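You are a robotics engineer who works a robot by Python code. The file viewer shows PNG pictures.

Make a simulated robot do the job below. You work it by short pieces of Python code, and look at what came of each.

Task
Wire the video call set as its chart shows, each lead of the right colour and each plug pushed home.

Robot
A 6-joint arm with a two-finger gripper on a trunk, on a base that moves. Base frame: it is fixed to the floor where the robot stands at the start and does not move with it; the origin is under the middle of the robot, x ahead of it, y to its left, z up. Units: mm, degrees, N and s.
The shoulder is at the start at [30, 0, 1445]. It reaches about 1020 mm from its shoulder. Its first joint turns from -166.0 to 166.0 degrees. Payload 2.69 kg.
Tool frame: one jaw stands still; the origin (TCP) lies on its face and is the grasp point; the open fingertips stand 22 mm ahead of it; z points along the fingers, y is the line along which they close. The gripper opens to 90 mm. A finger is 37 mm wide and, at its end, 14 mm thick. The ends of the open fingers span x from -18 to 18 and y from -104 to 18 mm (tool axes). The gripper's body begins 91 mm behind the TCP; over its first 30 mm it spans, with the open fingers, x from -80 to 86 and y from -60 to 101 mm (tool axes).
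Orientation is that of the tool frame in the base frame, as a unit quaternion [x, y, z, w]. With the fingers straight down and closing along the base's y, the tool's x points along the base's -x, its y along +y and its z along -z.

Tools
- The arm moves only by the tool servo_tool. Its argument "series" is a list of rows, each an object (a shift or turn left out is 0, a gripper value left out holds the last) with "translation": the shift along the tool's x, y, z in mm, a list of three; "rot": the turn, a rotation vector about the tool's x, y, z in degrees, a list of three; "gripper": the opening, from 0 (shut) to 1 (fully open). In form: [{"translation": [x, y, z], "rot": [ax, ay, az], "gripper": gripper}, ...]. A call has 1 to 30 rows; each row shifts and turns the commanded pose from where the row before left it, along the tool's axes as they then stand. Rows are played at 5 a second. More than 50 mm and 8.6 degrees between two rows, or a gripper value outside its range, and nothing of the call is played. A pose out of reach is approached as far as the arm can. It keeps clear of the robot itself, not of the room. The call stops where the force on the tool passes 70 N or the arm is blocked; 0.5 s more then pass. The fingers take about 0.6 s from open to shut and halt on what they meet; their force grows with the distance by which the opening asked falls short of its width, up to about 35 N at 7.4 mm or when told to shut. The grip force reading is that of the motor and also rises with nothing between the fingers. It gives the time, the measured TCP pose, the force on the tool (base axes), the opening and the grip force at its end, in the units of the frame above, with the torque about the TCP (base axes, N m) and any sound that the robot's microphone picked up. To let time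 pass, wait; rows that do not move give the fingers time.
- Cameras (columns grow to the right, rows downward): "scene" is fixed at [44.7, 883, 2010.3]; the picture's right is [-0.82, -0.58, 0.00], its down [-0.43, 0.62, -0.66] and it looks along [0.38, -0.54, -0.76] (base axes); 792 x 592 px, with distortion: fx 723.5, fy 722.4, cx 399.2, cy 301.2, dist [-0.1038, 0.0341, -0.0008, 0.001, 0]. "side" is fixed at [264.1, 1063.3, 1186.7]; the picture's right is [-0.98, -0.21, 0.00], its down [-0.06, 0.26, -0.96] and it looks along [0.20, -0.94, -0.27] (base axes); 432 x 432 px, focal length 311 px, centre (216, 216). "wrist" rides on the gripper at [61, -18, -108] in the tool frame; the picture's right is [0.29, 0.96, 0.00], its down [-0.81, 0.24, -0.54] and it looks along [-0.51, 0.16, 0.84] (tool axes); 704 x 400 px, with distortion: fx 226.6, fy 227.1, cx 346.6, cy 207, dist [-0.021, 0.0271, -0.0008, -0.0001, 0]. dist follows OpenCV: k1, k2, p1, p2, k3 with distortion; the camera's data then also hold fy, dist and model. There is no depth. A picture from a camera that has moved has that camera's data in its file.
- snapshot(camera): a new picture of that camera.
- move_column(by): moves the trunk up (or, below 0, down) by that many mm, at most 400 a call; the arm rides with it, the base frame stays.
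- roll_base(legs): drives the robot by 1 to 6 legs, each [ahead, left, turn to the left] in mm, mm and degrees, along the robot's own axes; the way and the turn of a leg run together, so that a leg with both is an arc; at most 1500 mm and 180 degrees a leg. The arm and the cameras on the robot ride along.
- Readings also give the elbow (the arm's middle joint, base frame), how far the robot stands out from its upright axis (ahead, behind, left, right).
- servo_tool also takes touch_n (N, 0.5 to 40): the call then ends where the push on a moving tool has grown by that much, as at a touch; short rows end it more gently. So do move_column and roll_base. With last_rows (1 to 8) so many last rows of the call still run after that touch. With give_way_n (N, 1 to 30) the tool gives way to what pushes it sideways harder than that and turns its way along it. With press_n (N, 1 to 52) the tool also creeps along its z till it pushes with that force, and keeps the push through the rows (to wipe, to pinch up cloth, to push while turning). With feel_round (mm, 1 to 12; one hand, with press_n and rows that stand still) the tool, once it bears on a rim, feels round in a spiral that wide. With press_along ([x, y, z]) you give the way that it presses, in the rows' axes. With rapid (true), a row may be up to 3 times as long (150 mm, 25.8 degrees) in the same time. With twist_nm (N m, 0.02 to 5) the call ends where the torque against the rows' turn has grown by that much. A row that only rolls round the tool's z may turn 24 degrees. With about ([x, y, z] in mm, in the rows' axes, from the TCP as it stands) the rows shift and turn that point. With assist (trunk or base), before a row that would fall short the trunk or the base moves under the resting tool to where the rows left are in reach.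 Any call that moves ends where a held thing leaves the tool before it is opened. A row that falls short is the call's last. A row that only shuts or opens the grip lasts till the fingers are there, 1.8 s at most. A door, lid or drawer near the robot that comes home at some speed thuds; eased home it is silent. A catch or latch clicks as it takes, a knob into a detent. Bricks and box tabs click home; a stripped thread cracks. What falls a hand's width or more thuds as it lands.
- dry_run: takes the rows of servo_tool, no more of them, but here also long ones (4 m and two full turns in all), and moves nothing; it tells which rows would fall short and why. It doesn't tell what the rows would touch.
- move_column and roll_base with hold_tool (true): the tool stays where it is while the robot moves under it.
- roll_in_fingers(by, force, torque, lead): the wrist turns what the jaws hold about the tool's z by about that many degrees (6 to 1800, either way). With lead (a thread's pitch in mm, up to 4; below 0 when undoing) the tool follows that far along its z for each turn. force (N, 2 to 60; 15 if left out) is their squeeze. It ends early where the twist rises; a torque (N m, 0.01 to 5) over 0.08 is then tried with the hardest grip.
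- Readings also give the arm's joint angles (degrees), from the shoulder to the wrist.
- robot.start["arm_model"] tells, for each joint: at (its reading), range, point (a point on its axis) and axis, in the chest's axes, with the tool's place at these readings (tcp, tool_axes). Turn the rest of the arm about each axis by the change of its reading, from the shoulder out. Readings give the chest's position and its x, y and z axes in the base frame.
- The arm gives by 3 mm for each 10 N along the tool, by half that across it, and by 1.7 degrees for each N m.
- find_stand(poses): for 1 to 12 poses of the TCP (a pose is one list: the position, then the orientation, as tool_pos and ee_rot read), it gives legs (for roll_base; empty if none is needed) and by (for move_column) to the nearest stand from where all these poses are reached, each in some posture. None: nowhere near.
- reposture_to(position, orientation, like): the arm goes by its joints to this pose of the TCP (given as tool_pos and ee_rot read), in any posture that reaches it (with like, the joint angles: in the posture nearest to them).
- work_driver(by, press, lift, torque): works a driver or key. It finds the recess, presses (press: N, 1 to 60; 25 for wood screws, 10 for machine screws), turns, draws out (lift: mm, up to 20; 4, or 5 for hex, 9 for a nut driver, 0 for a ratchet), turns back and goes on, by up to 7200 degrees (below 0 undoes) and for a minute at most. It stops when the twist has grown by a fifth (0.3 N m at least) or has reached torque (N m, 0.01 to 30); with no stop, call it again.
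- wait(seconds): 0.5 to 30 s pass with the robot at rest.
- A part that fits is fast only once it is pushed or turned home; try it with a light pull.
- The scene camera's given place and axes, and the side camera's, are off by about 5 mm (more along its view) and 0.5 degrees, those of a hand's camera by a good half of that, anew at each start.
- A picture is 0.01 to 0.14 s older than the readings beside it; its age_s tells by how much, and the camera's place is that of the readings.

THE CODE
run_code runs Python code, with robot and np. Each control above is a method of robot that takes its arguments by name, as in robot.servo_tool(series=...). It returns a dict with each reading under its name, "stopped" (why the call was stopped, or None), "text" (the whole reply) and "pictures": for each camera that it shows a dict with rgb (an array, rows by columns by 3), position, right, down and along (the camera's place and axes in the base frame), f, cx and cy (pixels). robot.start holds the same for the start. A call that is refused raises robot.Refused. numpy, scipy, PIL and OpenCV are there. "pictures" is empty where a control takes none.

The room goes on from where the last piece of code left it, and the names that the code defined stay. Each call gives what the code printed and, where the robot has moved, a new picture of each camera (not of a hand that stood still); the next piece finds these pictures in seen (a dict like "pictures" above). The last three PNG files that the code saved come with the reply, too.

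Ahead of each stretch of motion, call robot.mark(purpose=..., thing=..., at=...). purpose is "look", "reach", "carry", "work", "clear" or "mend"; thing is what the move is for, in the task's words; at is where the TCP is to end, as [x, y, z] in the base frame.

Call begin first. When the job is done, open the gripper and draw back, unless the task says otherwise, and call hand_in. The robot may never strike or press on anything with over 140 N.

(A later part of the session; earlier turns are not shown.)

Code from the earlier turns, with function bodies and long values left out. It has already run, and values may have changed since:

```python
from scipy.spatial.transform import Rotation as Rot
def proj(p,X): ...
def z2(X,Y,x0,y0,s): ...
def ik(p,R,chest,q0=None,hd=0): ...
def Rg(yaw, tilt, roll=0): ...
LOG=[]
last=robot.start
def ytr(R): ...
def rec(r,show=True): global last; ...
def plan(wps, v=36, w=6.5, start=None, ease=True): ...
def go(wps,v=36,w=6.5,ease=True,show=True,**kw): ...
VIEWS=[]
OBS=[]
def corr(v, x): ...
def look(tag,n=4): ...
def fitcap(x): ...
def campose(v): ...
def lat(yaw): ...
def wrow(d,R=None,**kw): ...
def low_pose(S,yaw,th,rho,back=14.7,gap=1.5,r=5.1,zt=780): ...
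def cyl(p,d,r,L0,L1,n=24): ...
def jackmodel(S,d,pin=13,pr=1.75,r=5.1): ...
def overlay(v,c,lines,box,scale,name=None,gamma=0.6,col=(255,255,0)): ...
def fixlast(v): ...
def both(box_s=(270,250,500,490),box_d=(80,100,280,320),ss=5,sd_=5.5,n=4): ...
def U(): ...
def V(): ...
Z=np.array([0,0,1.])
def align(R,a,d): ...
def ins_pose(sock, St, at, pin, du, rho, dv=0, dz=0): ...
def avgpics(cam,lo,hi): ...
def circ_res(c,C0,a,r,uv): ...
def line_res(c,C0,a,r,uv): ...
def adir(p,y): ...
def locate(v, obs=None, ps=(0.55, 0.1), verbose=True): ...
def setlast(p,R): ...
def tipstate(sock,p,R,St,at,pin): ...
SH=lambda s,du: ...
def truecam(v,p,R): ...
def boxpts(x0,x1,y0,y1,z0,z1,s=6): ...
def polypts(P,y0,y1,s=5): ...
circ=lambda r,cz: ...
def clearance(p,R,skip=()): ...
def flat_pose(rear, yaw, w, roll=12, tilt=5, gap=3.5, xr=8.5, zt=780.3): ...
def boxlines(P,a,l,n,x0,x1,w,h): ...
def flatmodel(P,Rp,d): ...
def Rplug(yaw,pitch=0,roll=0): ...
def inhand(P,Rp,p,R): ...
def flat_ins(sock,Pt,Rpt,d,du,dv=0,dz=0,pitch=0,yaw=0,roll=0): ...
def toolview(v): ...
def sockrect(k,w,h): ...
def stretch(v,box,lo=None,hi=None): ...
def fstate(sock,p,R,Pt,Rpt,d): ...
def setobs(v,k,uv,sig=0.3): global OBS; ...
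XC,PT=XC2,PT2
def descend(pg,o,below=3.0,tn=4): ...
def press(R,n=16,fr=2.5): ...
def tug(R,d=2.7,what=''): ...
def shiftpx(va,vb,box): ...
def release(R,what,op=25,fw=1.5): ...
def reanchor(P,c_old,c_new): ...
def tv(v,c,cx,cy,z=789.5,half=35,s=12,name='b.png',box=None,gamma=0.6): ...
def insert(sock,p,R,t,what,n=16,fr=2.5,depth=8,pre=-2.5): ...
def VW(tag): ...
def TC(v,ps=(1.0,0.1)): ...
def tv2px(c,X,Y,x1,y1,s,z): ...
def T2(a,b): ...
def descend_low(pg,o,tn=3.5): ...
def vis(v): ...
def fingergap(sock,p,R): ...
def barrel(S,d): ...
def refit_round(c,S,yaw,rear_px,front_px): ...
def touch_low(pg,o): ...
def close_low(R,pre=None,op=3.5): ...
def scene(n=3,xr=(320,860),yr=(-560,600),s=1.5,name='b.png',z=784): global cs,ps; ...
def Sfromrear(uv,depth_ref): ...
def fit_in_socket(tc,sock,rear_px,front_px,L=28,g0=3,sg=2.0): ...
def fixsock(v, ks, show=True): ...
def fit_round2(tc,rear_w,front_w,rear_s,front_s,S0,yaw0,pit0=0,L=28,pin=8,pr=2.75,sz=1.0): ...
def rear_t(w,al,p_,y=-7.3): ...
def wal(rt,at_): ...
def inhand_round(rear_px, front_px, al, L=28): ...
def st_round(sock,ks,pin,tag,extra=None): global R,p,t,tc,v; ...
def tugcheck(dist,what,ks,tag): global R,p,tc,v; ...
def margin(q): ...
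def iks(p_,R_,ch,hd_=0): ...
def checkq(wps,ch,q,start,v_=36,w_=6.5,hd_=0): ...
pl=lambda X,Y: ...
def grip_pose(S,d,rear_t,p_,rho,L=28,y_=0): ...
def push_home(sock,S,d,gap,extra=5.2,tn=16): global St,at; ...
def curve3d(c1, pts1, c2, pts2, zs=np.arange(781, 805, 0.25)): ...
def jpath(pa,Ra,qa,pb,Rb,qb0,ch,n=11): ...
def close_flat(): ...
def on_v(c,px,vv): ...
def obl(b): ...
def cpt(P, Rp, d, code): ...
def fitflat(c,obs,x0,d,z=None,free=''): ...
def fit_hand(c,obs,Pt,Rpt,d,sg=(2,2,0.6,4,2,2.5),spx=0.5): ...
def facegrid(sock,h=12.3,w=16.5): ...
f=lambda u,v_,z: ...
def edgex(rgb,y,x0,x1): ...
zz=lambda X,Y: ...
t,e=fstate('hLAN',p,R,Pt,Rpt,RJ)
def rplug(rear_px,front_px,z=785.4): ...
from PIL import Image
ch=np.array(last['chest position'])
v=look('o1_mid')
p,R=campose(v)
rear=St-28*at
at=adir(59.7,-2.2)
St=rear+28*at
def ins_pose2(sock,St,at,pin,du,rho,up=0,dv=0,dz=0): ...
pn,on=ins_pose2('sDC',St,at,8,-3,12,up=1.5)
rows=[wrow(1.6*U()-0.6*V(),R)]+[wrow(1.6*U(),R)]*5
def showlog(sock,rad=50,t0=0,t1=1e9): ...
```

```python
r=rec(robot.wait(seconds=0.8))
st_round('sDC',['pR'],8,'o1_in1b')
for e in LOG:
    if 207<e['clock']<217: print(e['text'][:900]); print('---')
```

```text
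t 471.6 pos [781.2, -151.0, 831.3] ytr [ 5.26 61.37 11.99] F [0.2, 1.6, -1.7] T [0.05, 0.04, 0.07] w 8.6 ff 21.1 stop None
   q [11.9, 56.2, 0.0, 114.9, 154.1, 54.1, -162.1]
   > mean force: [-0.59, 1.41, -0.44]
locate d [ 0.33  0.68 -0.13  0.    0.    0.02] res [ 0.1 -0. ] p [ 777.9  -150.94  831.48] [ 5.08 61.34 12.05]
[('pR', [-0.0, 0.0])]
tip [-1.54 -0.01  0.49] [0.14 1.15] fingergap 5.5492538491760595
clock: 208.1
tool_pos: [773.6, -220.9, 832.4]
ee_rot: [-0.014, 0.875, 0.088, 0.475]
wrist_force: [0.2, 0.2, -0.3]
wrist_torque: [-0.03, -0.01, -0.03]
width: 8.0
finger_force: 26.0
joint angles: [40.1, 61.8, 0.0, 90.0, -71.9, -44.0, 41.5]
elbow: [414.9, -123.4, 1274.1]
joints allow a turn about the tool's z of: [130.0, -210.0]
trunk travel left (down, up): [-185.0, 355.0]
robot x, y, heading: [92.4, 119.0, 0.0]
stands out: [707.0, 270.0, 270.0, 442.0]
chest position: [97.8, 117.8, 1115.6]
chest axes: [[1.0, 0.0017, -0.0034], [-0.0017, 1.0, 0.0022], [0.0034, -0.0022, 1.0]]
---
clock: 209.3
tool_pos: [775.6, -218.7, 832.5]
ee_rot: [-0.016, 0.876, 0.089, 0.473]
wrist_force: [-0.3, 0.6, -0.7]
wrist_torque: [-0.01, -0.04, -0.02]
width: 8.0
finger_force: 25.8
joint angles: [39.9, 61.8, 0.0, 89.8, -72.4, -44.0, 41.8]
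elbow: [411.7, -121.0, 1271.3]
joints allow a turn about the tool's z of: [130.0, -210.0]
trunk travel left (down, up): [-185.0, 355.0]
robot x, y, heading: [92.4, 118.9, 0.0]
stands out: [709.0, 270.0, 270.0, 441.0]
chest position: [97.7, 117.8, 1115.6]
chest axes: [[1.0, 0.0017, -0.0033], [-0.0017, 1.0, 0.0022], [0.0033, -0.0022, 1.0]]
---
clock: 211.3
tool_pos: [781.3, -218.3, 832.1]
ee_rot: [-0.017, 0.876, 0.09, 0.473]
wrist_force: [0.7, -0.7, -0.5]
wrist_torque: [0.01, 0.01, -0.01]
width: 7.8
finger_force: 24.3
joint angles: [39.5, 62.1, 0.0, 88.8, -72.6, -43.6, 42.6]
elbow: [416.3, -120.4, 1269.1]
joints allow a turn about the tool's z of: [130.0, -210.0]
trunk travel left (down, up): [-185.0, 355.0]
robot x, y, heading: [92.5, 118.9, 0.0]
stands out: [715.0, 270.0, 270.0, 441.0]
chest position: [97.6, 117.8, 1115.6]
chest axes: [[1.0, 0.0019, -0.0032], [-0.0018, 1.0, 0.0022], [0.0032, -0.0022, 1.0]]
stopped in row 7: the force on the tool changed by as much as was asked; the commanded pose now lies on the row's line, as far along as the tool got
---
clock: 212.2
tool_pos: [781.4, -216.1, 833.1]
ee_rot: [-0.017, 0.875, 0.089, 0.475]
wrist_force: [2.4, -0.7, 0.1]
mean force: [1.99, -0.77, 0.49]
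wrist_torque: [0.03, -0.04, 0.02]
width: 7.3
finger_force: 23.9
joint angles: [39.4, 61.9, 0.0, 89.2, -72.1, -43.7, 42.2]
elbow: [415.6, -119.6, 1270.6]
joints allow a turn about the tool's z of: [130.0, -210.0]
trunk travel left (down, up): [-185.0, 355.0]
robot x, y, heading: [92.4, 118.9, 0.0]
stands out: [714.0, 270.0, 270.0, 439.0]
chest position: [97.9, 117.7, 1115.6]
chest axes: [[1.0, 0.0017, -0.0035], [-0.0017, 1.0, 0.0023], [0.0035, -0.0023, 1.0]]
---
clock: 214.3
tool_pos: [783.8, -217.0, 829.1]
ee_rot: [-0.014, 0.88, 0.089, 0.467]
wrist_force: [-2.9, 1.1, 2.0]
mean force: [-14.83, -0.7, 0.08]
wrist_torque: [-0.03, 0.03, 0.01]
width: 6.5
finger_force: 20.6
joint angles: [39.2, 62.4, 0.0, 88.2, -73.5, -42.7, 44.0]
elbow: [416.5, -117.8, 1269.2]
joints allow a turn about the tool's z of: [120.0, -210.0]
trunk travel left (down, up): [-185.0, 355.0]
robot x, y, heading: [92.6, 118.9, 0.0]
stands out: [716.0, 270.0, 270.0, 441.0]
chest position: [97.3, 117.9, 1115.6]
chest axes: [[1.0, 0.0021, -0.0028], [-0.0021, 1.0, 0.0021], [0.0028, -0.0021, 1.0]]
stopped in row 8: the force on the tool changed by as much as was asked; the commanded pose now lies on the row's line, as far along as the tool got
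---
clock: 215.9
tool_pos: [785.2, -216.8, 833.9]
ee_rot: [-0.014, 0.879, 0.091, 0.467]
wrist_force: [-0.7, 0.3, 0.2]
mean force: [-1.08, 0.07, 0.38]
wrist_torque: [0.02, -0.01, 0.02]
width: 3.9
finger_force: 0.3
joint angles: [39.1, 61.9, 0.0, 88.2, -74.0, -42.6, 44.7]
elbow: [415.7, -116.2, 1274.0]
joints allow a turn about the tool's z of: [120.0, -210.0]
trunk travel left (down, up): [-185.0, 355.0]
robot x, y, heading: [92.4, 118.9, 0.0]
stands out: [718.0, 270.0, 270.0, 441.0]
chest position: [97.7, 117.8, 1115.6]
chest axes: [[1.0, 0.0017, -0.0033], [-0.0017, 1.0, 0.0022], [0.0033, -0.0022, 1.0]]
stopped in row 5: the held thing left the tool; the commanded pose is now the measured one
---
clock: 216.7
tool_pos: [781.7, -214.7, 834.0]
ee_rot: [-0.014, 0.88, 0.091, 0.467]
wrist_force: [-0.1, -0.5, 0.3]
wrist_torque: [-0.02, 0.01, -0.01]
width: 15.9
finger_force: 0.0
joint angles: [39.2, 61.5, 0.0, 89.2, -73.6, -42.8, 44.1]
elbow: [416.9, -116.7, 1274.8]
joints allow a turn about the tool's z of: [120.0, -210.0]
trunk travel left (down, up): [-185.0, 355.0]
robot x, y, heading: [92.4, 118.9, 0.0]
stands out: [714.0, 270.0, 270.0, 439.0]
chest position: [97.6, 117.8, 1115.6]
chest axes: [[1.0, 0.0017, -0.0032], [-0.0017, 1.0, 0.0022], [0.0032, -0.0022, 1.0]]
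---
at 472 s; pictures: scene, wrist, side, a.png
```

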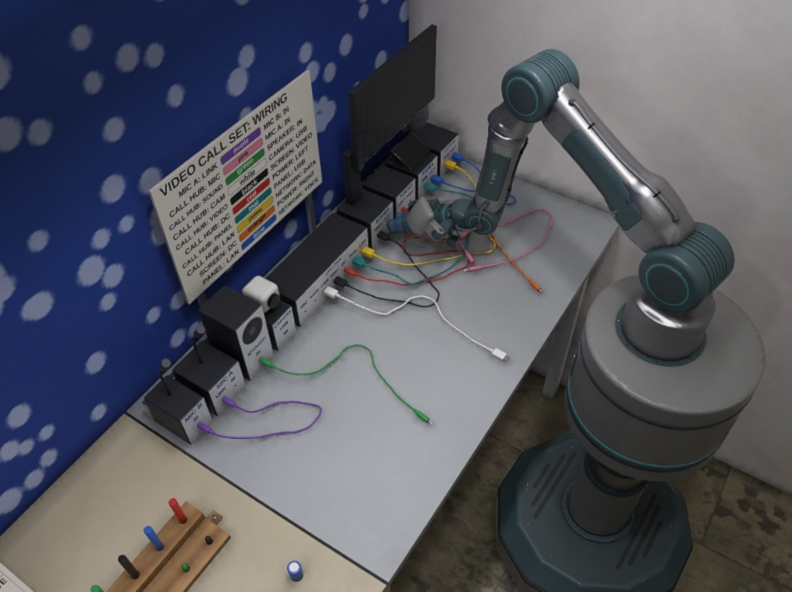

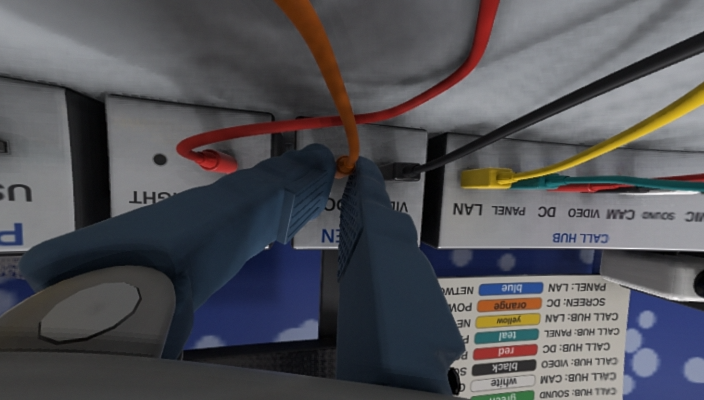

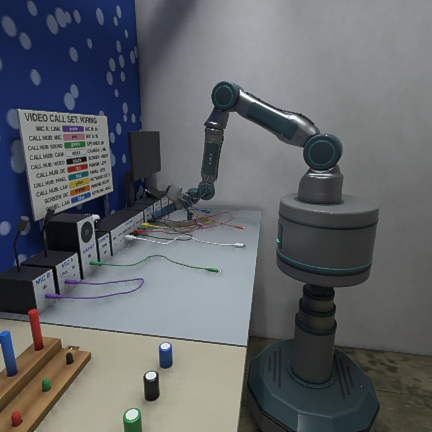

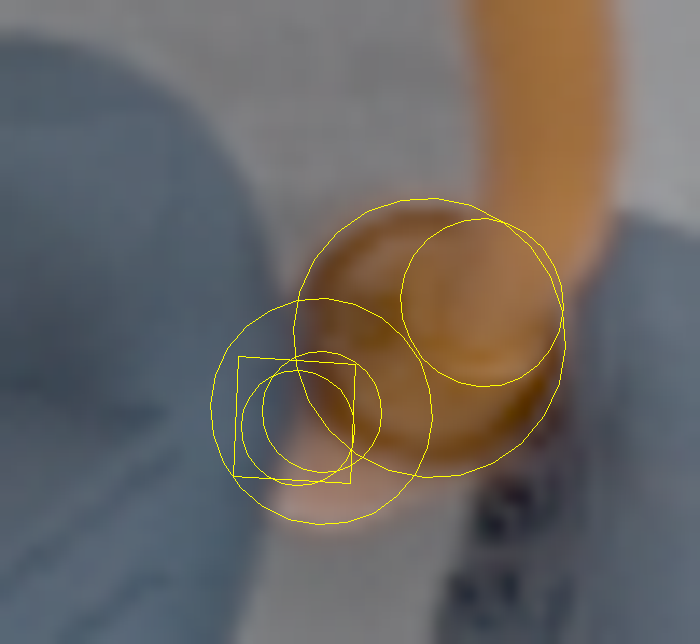

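```python
rear=St-28*at; at=adir(58.9,-2.2); St=rear+28*at
print(tipstate('sDC',p,R,St,at,8))
rows=[wrow(-0.9*Z+0.3*U(),R)]+[wrow(1.3*U(),R)]*6
r=rec(robot.servo_tool(series=rows,touch_n=8))
st_round('sDC',['pR'],8,'o1_in2')
```

```text
(array([-1.55, -0.12,  0.98]), array([-0.03,  1.93]))
t 473.0 pos [781.5, -151.1, 831.1] ytr [ 5.11 61.45 11.94] F [-1.2, -0.7, -0.4] T [0.01, 0.01, 0.0] w 8.5 ff 20.9 stop stopped in row 5: the force on the tool changed by as much as was asked; the commanded pose now lies on the row's line, as far along as the tool got
   q [11.8, 56.3, 0.0, 114.8, 154.4, 54.2, -162.2]
   > joints allow a turn about the tool's z of: [330.0, -10.0]
   > stopped in row 5: the force on the tool changed by as much as was asked; the commanded pose now lies on the row's line, as far along as the tool got
locate d [ 0.51  1.03 -0.05  0.    0.    0.04] res [ 0.2 -0. ] p [ 779.36 -151.46  831.1 ] [ 4.93 61.47 11.94]
[('pR', [-0.1, 0.0])]
tip [-0.09 -0.83  0.68] [-0.21  2.06] fingergap 4.119126368095951
at 473 s; pictures: scene, wrist, side, a.png
```

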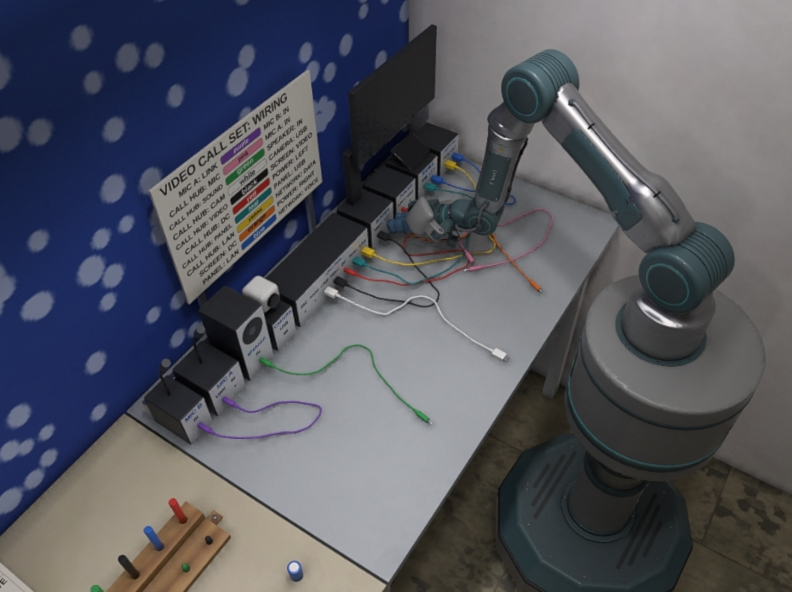

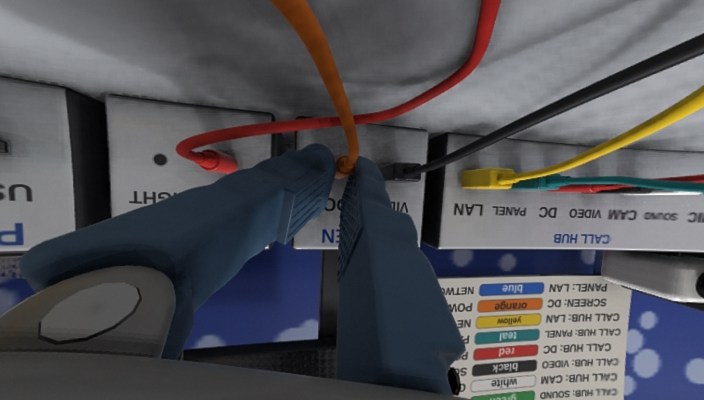

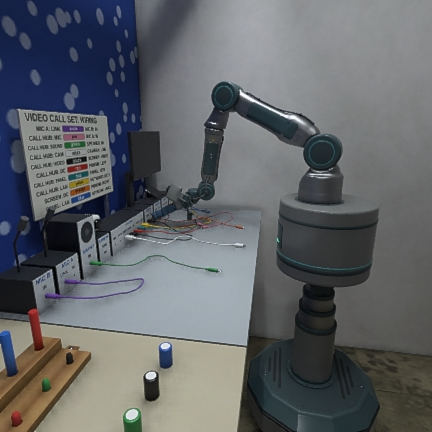

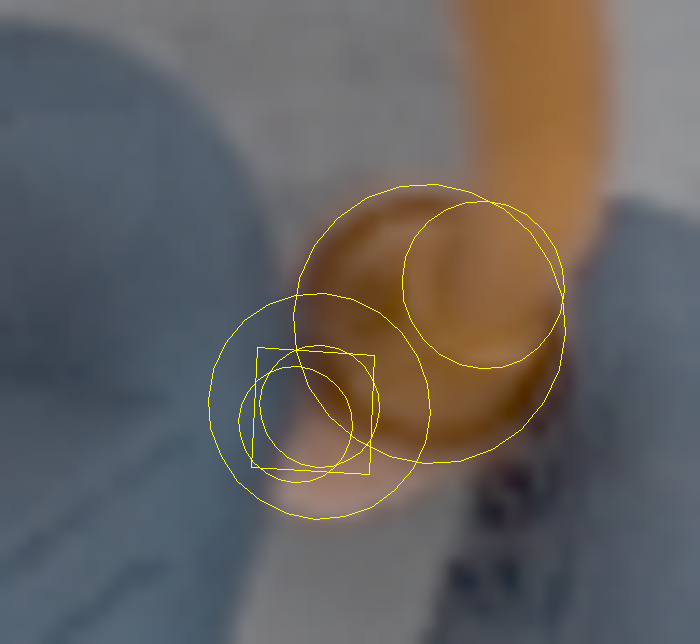

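```python
import cv2
def facepts(vr,zr,s):
    vv=np.arange(vr[0],vr[1],-1/s); zz=np.arange(zr[1],zr[0],-1/s); VV,ZZ=np.meshgrid(vv,zz)
    O=PT['sDC']-(PT['sDC']@V())*V(); O[2]=0
    return O+VV[...,None]*V()+ZZ[...,None]*Z
def face(v,c,vr,zr,s=4):
    P_=facepts(vr,zr,s); uv=proj(c,P_.reshape(-1,3)).reshape(P_.shape[:2]+(2,)).astype(np.float32)
    return cv2.remap(v['rgb'].astype(np.uint8),uv[...,0],uv[...,1],cv2.INTER_CUBIC)
print({k:(round(PT[k]@U(),2),round(PT[k]@V(),2)) for k in ('hPAN','hLAN','sVID','sDC','pL','pR','pUSB')})
VW={x['tag']:x for x in VIEWS}
def camfor(tag):
    v_=VW[tag]; g=[o_ for o_ in OBS if o_[0] is v_]
    if not g: return None,[]
    p_,R_=locate(v_,ps=(1.0,0.1),verbose=False); return truecam(v_,p_,R_),[o_[1] for o_ in g]
ims=[]
for tg in ('w_sVID1','w_sVID2','w_pL1','w_pL2','hLAN1','o1_in2'):
    c_,ks_=camfor(tg); print(tg,ks_)
    if c_ is None: c_=corr(VW[tg],XC)
    ims.append(face(VW[tg],c_,(-20,-340),(778,875),3))
im=np.vstack([np.hstack(ims[i:i+2]) for i in (0,2,4)]); Image.fromarray((255*(im/255.)**0.7).astype(np.uint8)).save('a.png')
```

```text
{'hPAN': (np.float64(803.26), np.float64(-48.07)), 'hLAN': (np.float64(803.26), np.float64(-84.72)), 'sVID': (np.float64(803.26), np.float64(-150.25)), 'sDC': (np.float64(803.26), np.float64(-187.29)), 'pL': (np.float64(803.26), np.float64(-255.16)), 'pR': (np.float64(803.26), np.float64(-292.29)), 'pUSB': (np.float64(803.26), np.float64(-360.73))}
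w_sVID1 ['sVID', 'hPAN', 'hDC', 'hSND']
w_sVID2 ['hPAN', 'hDC']
w_pL1 ['sDC', 'pUSB', 'hLAN']
w_pL2 ['sDC', 'hLAN']
hLAN1 ['hLAN', 'hSND', 'hMIC']
o1_in2 ['pR']
at 473 s; pictures: a.png
```

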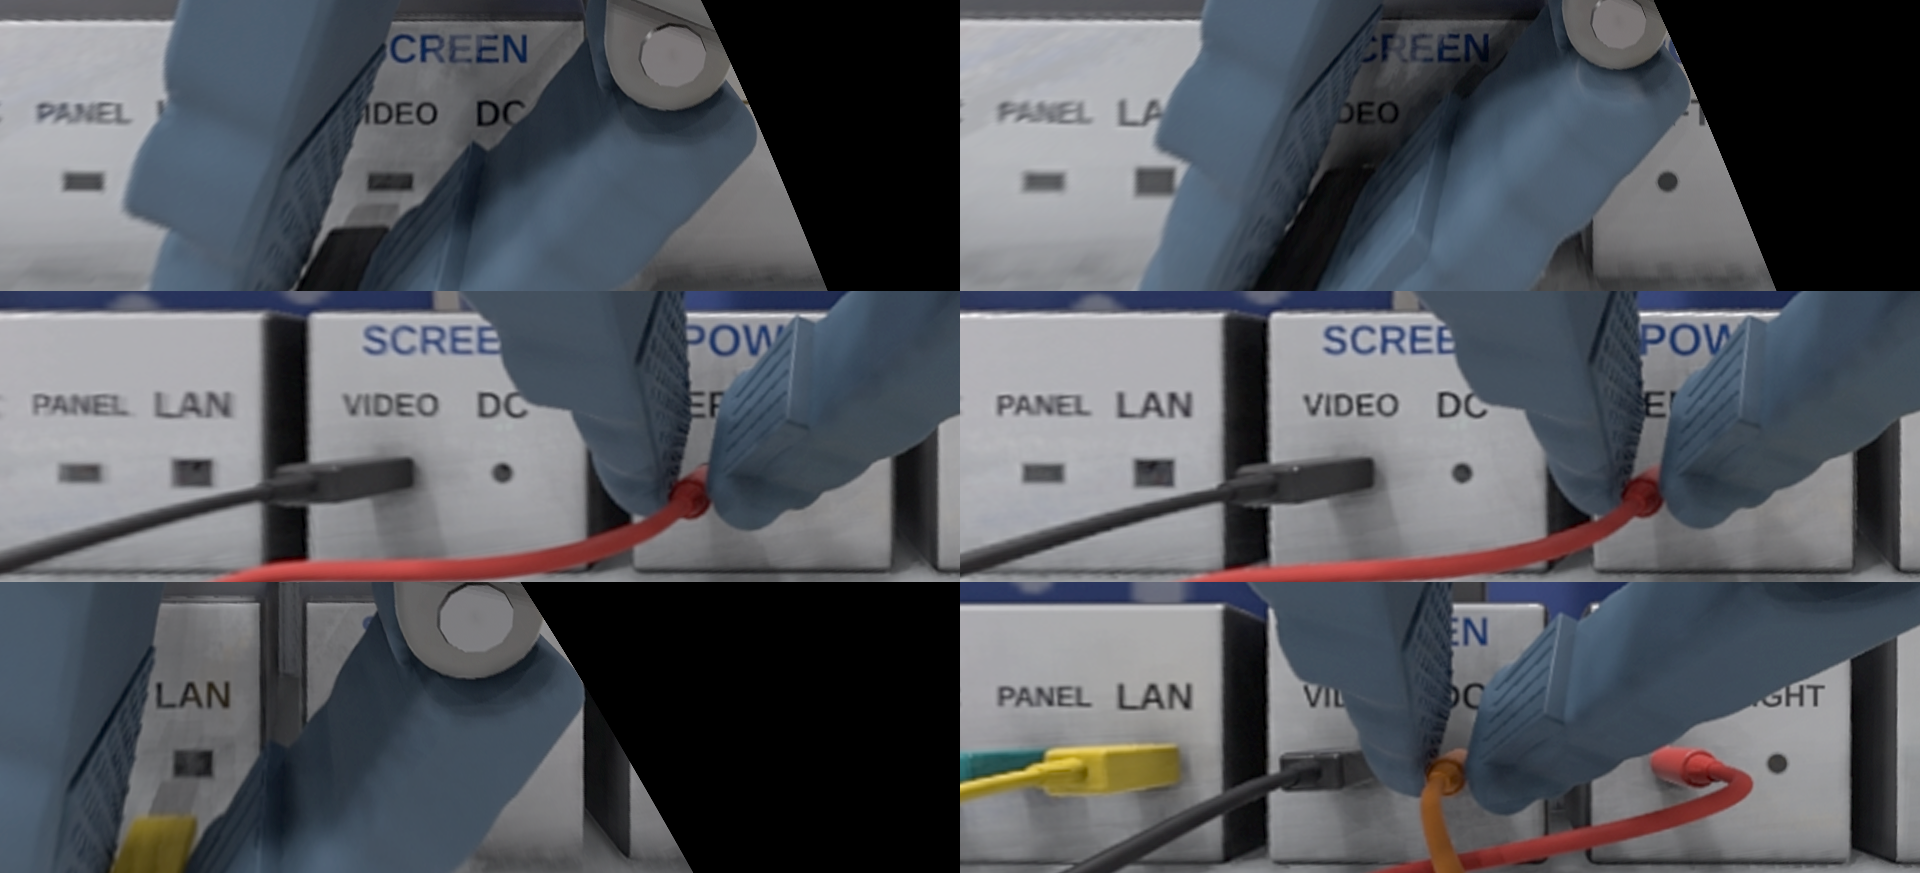

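```python
def fpt(v_,z_): return (803.26)*U()+v_*V()+z_*Z
def matchpatch(v,c,ref,cref,box,m=3,s=6):
    v0,v1,z0,z1=box
    T=face(ref,cref,(v0,v1),(z0,z1),s).astype(np.float32).mean(2); I=face(v,c,(v0+m,v1-m),(z0-m,z1+m),s).astype(np.float32).mean(2)
    r_=cv2.matchTemplate(I,T,cv2.TM_CCOEFF_NORMED); iy,ix=np.unravel_index(r_.argmax(),r_.shape)
    def sub(a,i):
        if 0<i<len(a)-1: return i+0.5*(a[i-1]-a[i+1])/(a[i-1]-2*a[i]+a[i+1])
        return i
    dx=sub(r_[iy],ix)/s-m; dy=sub(r_[:,ix],iy)/s-m
    return -dx,-dy,r_.max()
def fixface(v,ks,patches,show=True):
    if ks: p_,R_,c_=fixsock(v,ks,False)
    else: c_=corr(v,XC)
    base=[o_ for o_ in OBS if o_[0] is v and not o_[1].startswith('_')]
    for it in range(3):
        obs=list(base); out=[]
        for i,(rt,box) in enumerate(patches):
            dv,dz,sc=matchpatch(v,c_,VW[rt],REFC[rt],box); vc,zc=(box[0]+box[1])/2,(box[2]+box[3])/2
            out.append((round(dv,2),round(dz,2),round(float(sc),2)))
            if sc>0.75: PT['_%d'%i]=fpt(vc,zc); obs.append((v,'_%d'%i,proj(c_,fpt(vc+dv,zc+dz)),0.25))
        p_,R_=locate(v,obs,ps=(1.5,0.12),verbose=False); c_=truecam(v,p_,R_)
    if show: print(out,p_.round(2),ytr(R_).round(2))
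    return p_,R_,c_
REFC={'w_pL2':camfor('w_pL2')[0],'w_sVID1':camfor('w_sVID1')[0]}
# bring the second reference into line with the first
dv,dz,sc=matchpatch(VW['w_sVID1'],REFC['w_sVID1'],VW['w_pL2'],REFC['w_pL2'],(-152,-182,853,866)); print(dv,dz,sc)
dv2,dz2,sc=matchpatch(VW['w_sVID1'],REFC['w_sVID1'],VW['w_pL2'],REFC['w_pL2'],(-146,-168,831,843)); print(dv2,dz2,sc)
REFC['w_sVID1']=dict(REFC['w_sVID1'],position=REFC['w_sVID1']['position']-(dv+dv2)/2*V()-(dz+dz2)/2*Z)
PA=[('w_pL2',(-30,-66,831,843)),('w_pL2',(-69,-100,830,844)),('w_pL2',(-131,-144,831,843)),('w_sVID1',(-185,-199,853,866))]
for tg in ('o1_front','o1_front3','o1_in1','o1_in1b','o1_in2'):
    p_,R_,c_=fixface(VW[tg],['pR'],PA); print('   tip',tipstate('sDC',p_,R_,St,at,8))
p,R,tc=p_,R_,c_
```

```text
0.21136219799518585 0.07728031277656555 0.8793877
0.2542421271403632 0.2533876647551856 0.943606
[(np.float64(0.03), np.float64(0.1), 0.97), (np.float64(0.01), np.float64(-0.03), 0.98), (np.float64(0.02), np.float64(-0.12), 0.51), (np.float64(0.01), np.float64(-0.05), 0.97)] [ 769.94 -149.17  831.93] [ 3.8  58.75 12.04]
   tip (array([-10.21,   1.56,   0.08]), array([-0.78, -0.61]))
[(np.float64(-0.01), np.float64(0.04), 0.97), (np.float64(-0.01), np.float64(-0.09), 0.97), (np.float64(0.11), np.float64(-0.22), 0.64), (np.float64(0.04), np.float64(-0.02), 0.97)] [ 775.9  -150.82  831.08] [ 5.03 61.68 11.88]
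   tip (array([-3.46, -0.02,  0.77]), array([-0.15,  2.27]))
[(np.float64(-0.07), np.float64(0.1), 0.97), (np.float64(-0.0), np.float64(-0.03), 0.97), (np.float64(0.15), np.float64(-0.14), 0.68), (np.float64(0.08), np.float64(-0.04), 0.97)] [ 778.95 -151.24  831.32] [ 4.92 61.32 11.97]
   tip (array([-0.53, -0.57,  0.81]), array([-0.19,  1.91]))
[(np.float64(-0.04), np.float64(0.09), 0.97), (np.float64(-0.01), np.float64(-0.04), 0.97), (np.float64(0.12), np.float64(-0.22), 0.7), (np.float64(0.06), np.float64(-0.02), 0.97)] [ 778.97 -151.56  831.39] [ 5.11 61.35 12.04]
   tip (array([-0.5 , -0.77,  0.89]), array([-0.  ,  1.93]))
[(np.float64(-0.06), np.float64(0.09), 0.97), (np.float64(-0.01), np.float64(-0.05), 0.98), (np.float64(0.11), np.float64(-0.21), 0.69), (np.float64(0.07), np.float64(-0.03), 0.97)] [ 779.29 -151.58  831.22] [ 4.98 61.48 11.97]
   tip (array([-0.15, -0.9 ,  0.8 ]), array([-0.16,  2.07]))
at 473 s; pictures: none, as the robot has not moved
```

```python
def st2(sock,ks,patches,pin,tag,n=6):
    global v,p,R,tc,t
    v=look(tag,n); p,R,tc=fixface(v,ks,patches); t,a=tipstate(sock,p,R,St,at,pin)
    print('tip',t,a,'fingergap',round(fingergap(sock,p,R),1)); setlast(p,R)
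    uv=proj(tc,p+R@St).astype(int)
    overlay(v,tc,jackmodel(p+R@St,R@at,pin,2.75 if pin<10 else 1.75,5.1)+sockrect(sock,5.7 if pin<10 else 3.8,5.7 if pin<10 else 3.8),(uv[0]-22,uv[1]-28,uv[0]+28,uv[1]+18),14,'a.png',gamma=0.5)
r=rec(robot.servo_tool(series=[wrow(-1.2*U(),R),wrow(0.9*V()-0.8*Z,R)]))
st2('sDC',['pR'],PA,8,'o1_c')
```

```text
t 473.5 pos [781.4, -151.1, 830.9] ytr [ 5.12 61.61 11.93] F [1.1, 0.9, 3.1] T [-0.01, -0.11, 0.03] w 8.5 ff 20.8 stop None
   q [11.9, 56.4, 0.0, 114.8, 154.4, 54.5, -162.3]
   > joints allow a turn about the tool's z of: [330.0, -10.0]
[(np.float64(-0.03), np.float64(0.08), 0.97), (np.float64(-0.01), np.float64(-0.05), 0.98), (np.float64(0.09), np.float64(-0.22), 0.68), (np.float64(0.05), np.float64(-0.04), 0.98)] [ 779.27 -151.63  831.14] [ 5.08 61.6  11.97]
tip [-0.14 -0.92  0.78] [-0.09  2.18] fingergap 4.2
at 474 s; pictures: scene, wrist, side, a.png
```

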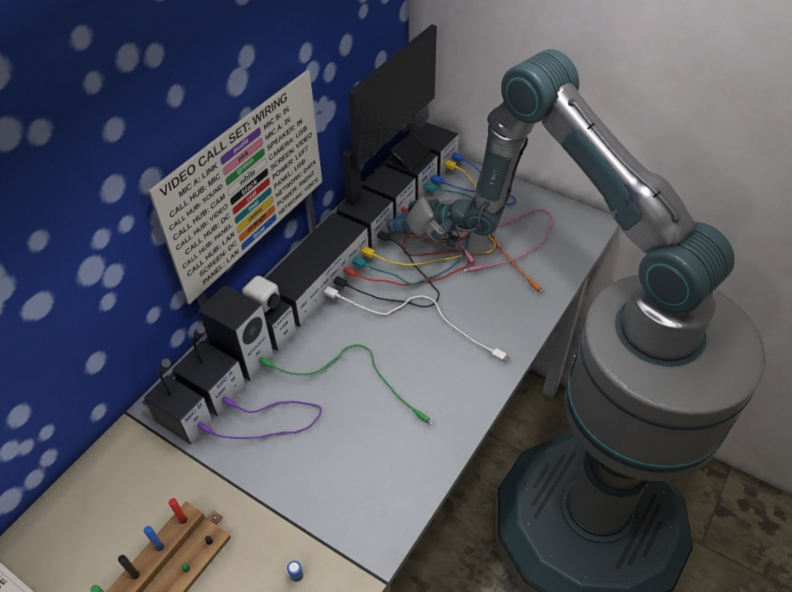

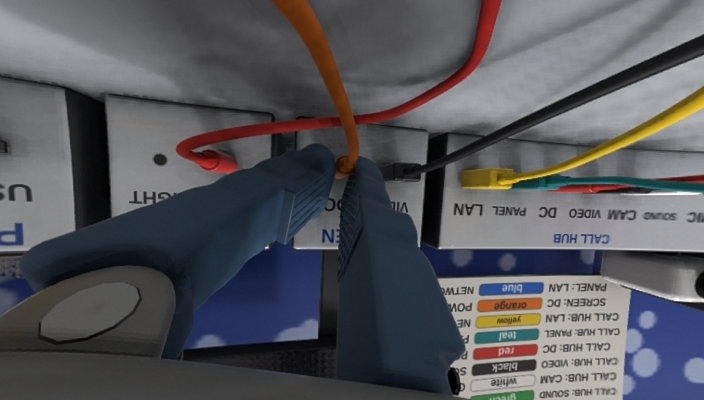

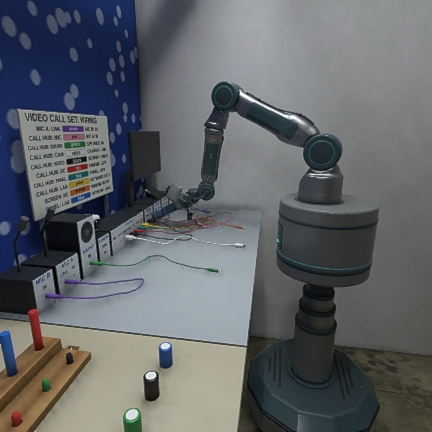

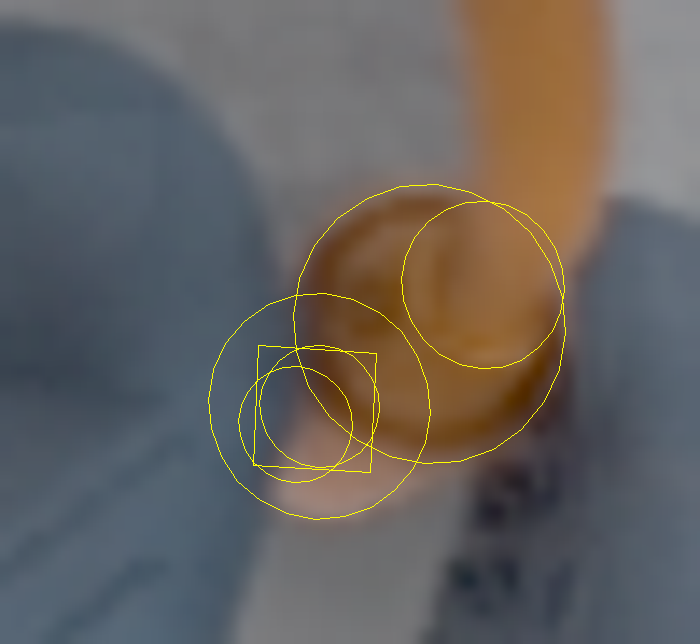

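```python
tipw=PT['sDC']+1.0*U(); rearw=p+R@(St-28*at); rearw=rearw+0.2*V()-0.2*Z
d=(tipw-rearw)/np.linalg.norm(tipw-rearw); print(np.degrees([np.arcsin(d@V()),np.arcsin(d[2])]))
Q_=Rot.from_rotvec(np.cross(d,U())).as_matrix(); Rn=Q_@R; pn=tipw+Q_@(p-tipw)+1.2*U()-0.6*V()+0.8*Z
setlast(p,R); rows,Q=plan([(pn,ytr(Rn))],v=3,w=2.5,ease=False)
rows+=[wrow(1.25*U(),Rn)]*5
r=rec(robot.servo_tool(series=rows,touch_n=15))
st2('sDC',['pR'],PA,8,'o1_in3')
```

```text
[1.02 1.23]
t 475.2 pos [782.6, -149.0, 830.7] ytr [ 3.93 60.14 11.8 ] F [-8.2, 0.3, 2.0] T [0.03, 0.05, 0.01] w 8.5 ff 20.6 stop None
   q [11.2, 56.0, 0.0, 114.1, 155.5, 51.8, -161.6]
   > joints allow a turn about the tool's z of: [330.0, -10.0]
[(np.float64(-0.06), np.float64(0.07), 0.97), (np.float64(0.02), np.float64(-0.04), 0.97), (np.float64(0.13), np.float64(-0.14), 0.65), (np.float64(0.05), np.float64(-0.04), 0.97)] [ 782.79 -150.92  830.75] [ 3.79 60.07 11.99]
tip [ 2.92 -0.89 -0.41] [-1.05  0.68] fingergap 0.6
at 475 s; pictures: scene, wrist, side, a.png
```

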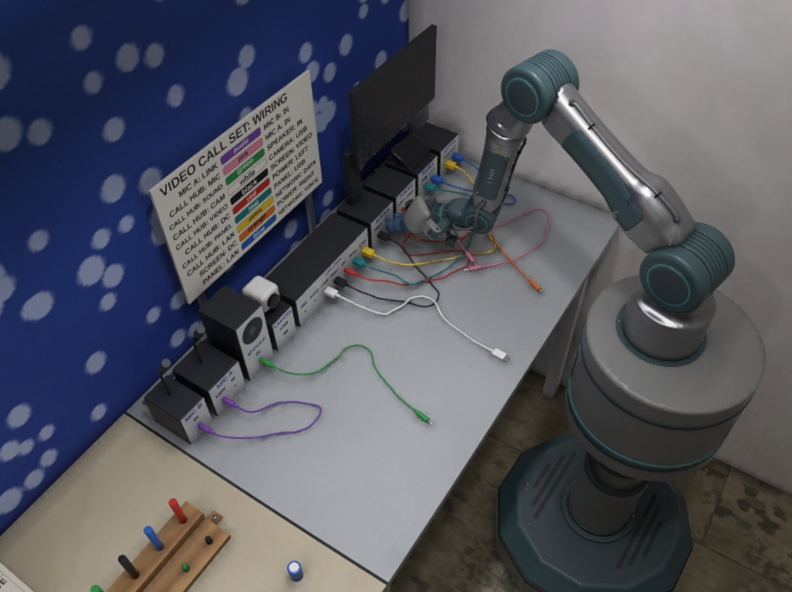

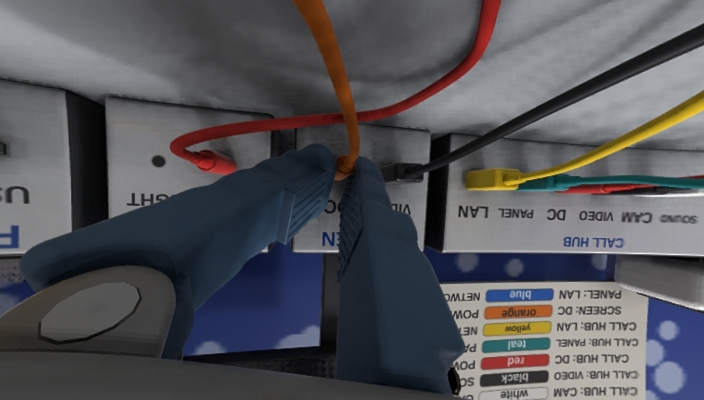

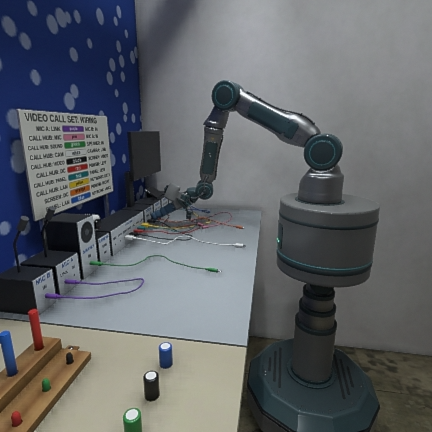

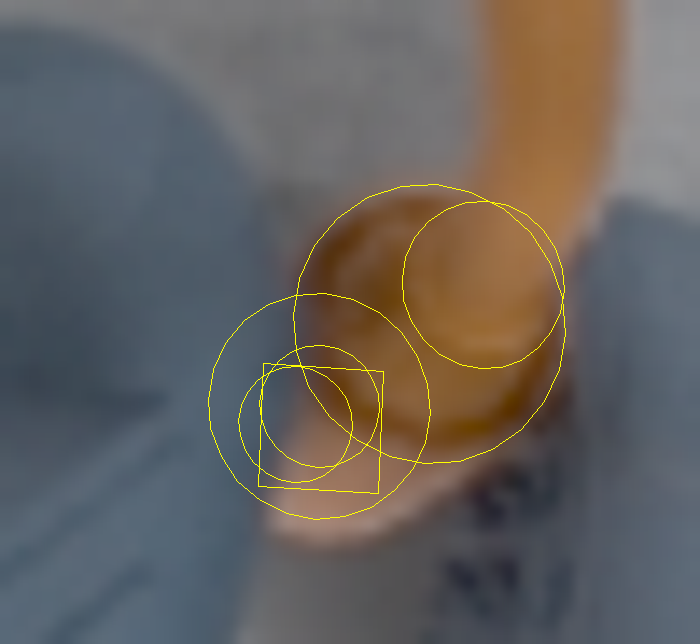

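```python
d=Rplug(XC[18],-5)[:,0]; print(d); S=PT['sDC']-4.5*d
pg,og=grip_pose(S,d,(5.5,-7.5,8.0),54,12,y_=-3); print(pg,og,p,ytr(R),clearance(pg,Rg(*og)),ik(pg,Rg(*og),ch,np.array(last['joint angles']),0))
robot.mark(purpose='work',thing='deeper grip on the orange plug in SCREEN: DC',at=pg.tolist())
r=rec(robot.servo_tool(series=[wrow(-2.6*U()+0.3*Z,R),{'gripper':16/90}]))
v=look('o1_open',6); p,R,tc=fixface(v,['pR'],PA); setlast(p,R)
uv=proj(tc,S).astype(int); box=(uv[0]-22,uv[1]-32,uv[0]+30,uv[1]+16); print(box)
overlay(v,tc,jackmodel(S,d,8,2.75,5.1)+sockrect('sDC',5.7,5.7),box,14,'a.png',gamma=0.5)
```

```text
[1.   0.04 0.09]
[ 773.44 -149.11  821.87] [ 6.59 59.75 11.87] [ 782.79 -150.92  830.75] [ 3.79 60.07 11.99] [(np.float64(21.0), 'cam', 'table'), (np.float64(27.9), 'finger', 'table'), (np.float64(48.5), 'finger', 'boxes')] (array([  11.73,   57.25,    0.  ,  114.53,  152.46,   53.09, -161.98]), np.float64(3.986968753696363e-13))
t 476.0 pos [784.0, -149.4, 831.2] ytr [ 3.84 60.46 12.27] F [-2.1, 0.9, 0.6] T [0.04, 0.01, 0.01] w 15.6 ff 0.0 stop None
   q [11.2, 56.1, 0.0, 114.1, 155.5, 52.3, -161.4]
   > joints allow a turn about the tool's z of: [330.0, -10.0]
[(np.float64(-0.0), np.float64(0.05), 0.97), (np.float64(0.03), np.float64(-0.06), 0.97), (np.float64(0.1), np.float64(-0.19), 0.71), (np.float64(0.01), np.float64(-0.03), 0.95)] [ 784.25 -151.16  830.9 ] [ 3.81 60.35 12.31]
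(np.int64(317), np.int64(138), np.int64(369), np.int64(186))
at 476 s; pictures: scene, wrist, side, a.png
```

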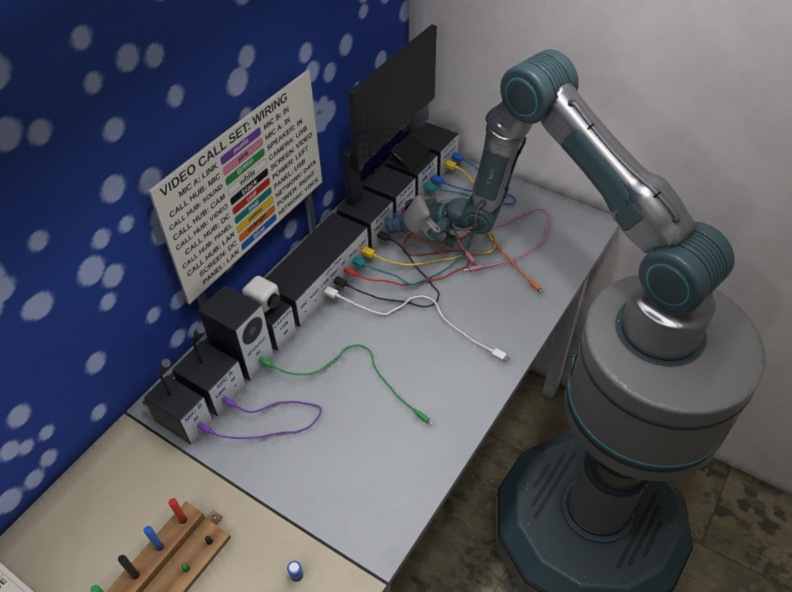

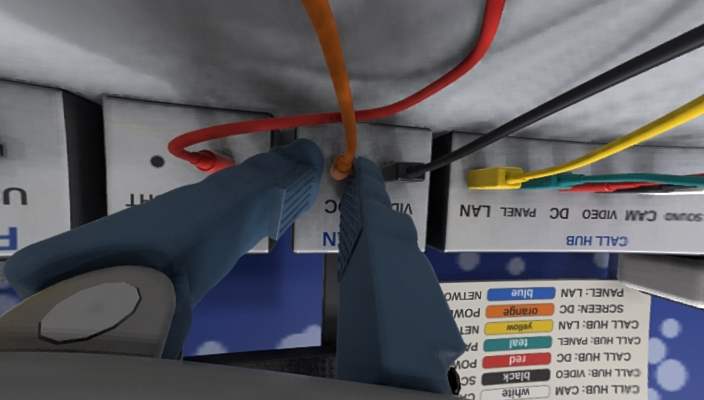

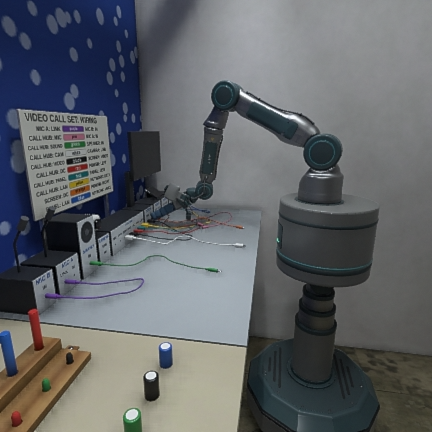

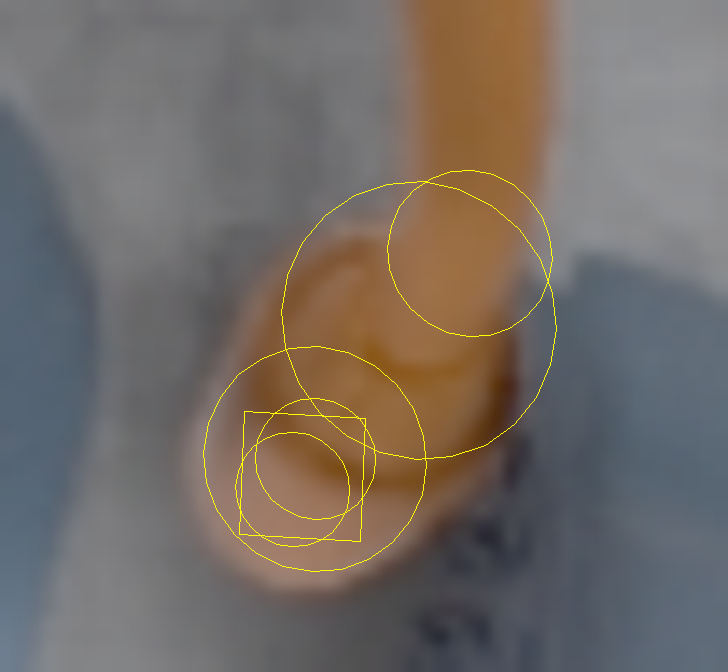

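```python
S,d,x=fit_in_socket(tc,'sDC',z2(388,362,317,138,14),z2(300,481,317,138,14),g0=3.5,sg=1.5)
pg,og=grip_pose(S,d,(5.5,-7.5,8.0),55,12,y_=-3); print(pg,og,p)
r=go([(p+1.3*V()-3*U()-1*Z,ytr(R)),(pg,og)],v=5,w=2.5,ease=False)
v=look('o1_deep',6); p,R,tc=fixface(v,['pR'],PA); setlast(p,R)
uv=proj(tc,S).astype(int); box=(uv[0]-22,uv[1]-32,uv[0]+30,uv[1]+16); print(box)
overlay(v,tc,jackmodel(S,d,8,2.75,5.1)+sockrect('sDC',5.7,5.7),box,14,'a.png',gamma=0.5)
print(R.T@(S-28*d-p),R.T@(S-p))
```

```text
yaw,pitch(+down),gap,dv,dz [ 0.95 -3.79  1.91 -0.24  0.39] res [-0.   0.   0.4 -0.6 -0.7  1.1 -1.1]
[ 775.99 -149.8   823.13] [ 7.28 59.52 11.91] [ 784.25 -151.16  830.9 ]
t 477.1 pos [775.9, -150.5, 822.4] ytr [ 7.19 59.34 11.66] F [0.5, -0.1, 0.3] T [0.0, 0.02, -0.01] w 15.6 ff 0.1 stop None
   q [12.6, 56.5, 0.0, 114.2, 150.5, 52.0, -161.3]
   > joints allow a turn about the tool's z of: [330.0, -10.0]
   rows 3 err [-0.09 -0.7  -0.73] [-0.09 -0.18 -0.25]
[(np.float64(0.05), np.float64(0.11), 0.97), (np.float64(0.01), np.float64(-0.04), 0.98), (np.float64(3.0), np.float64(-2.23), 0.28), (np.float64(-0.04), np.float64(-0.01), 0.98)] [ 775.13 -150.69  823.39] [ 7.17 59.34 11.73]
(np.int64(309), np.int64(152), np.int64(361), np.int64(200))
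[ 5.35 -6.75  9.08] [-10.74  -8.17  31.94]
at 477 s; pictures: scene, wrist, side, a.png
```

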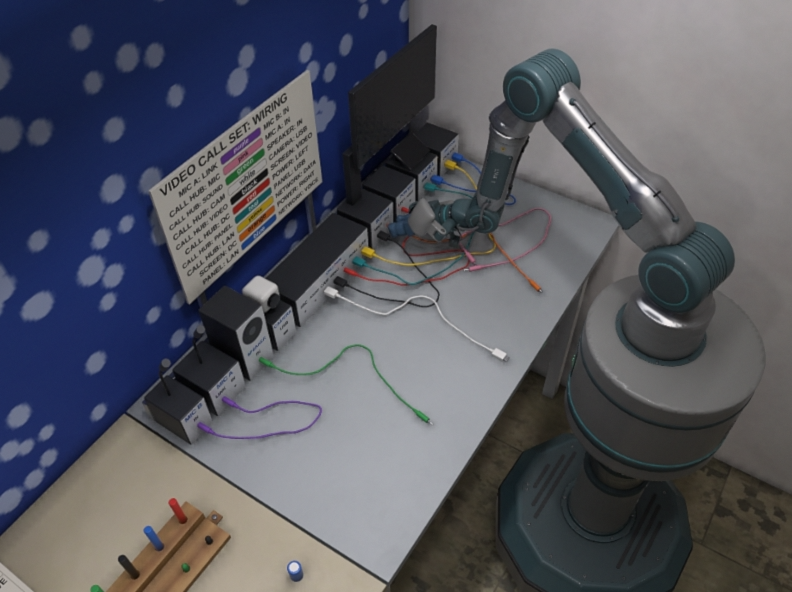

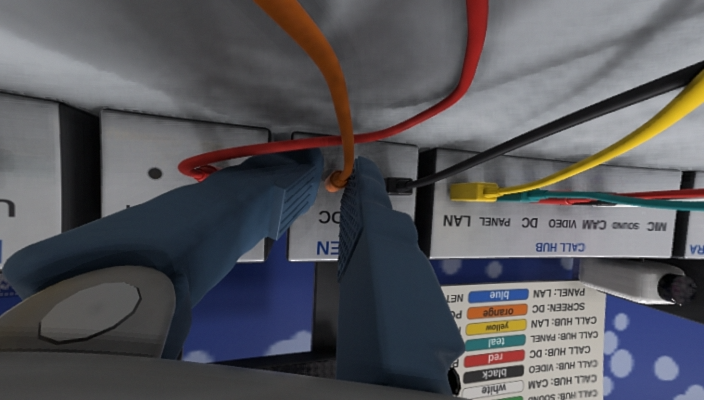

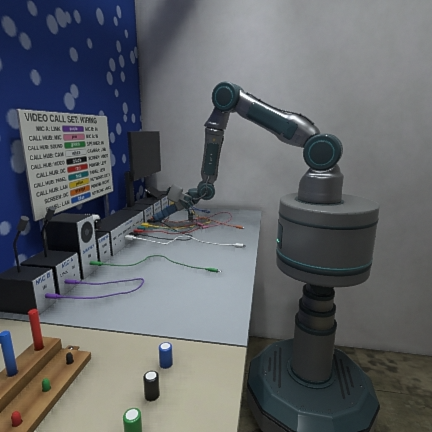

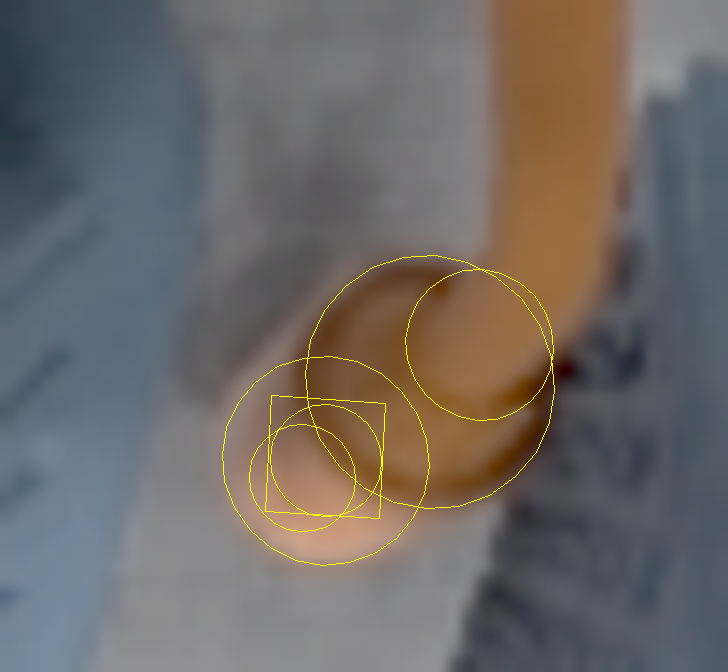

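```python
r=rec(robot.servo_tool(series=[wrow(-1.4*V(),R,gripper=0.0),{},{},{}]))
v=look('o1_deep2',6); p,R,tc=fixface(v,['pR'],PA); setlast(p,R)
uv=proj(tc,S).astype(int); box=(uv[0]-22,uv[1]-32,uv[0]+30,uv[1]+16); print(box)
overlay(v,tc,jackmodel(S,d,8,2.75,5.1)+sockrect('sDC',5.7,5.7),box,14,'a.png',gamma=0.5)
print(R.T@(S-28*d-p),R.T@(S-p),fingergap('sDC',p,R))
```

```text
t 477.9 pos [775.3, -151.4, 824.7] ytr [ 7.14 59.24 11.83] F [-0.4, -0.3, 0.0] T [0.05, 0.0, 0.0] w 7.4 ff 34.7 stop None
   q [12.7, 56.4, 0.0, 114.2, 150.3, 51.8, -161.1]
   > mean force: [-0.49, 0.06, 0.26]
   > joints allow a turn about the tool's z of: [330.0, -10.0]
[(np.float64(-0.04), np.float64(0.07), 0.97), (np.float64(-0.01), np.float64(-0.08), 0.98), (np.float64(3.0), np.float64(-1.61), 0.28), (np.float64(0.05), np.float64(-0.03), 0.98)] [ 775.22 -151.08  823.95] [ 7.07 59.22 11.78]
(np.int64(310), np.int64(151), np.int64(362), np.int64(199))
[ 5.89 -6.48  9.38] [-10.25  -7.85  32.22] 8.16840382266994
at 478 s; pictures: scene, wrist, side, a.png
```

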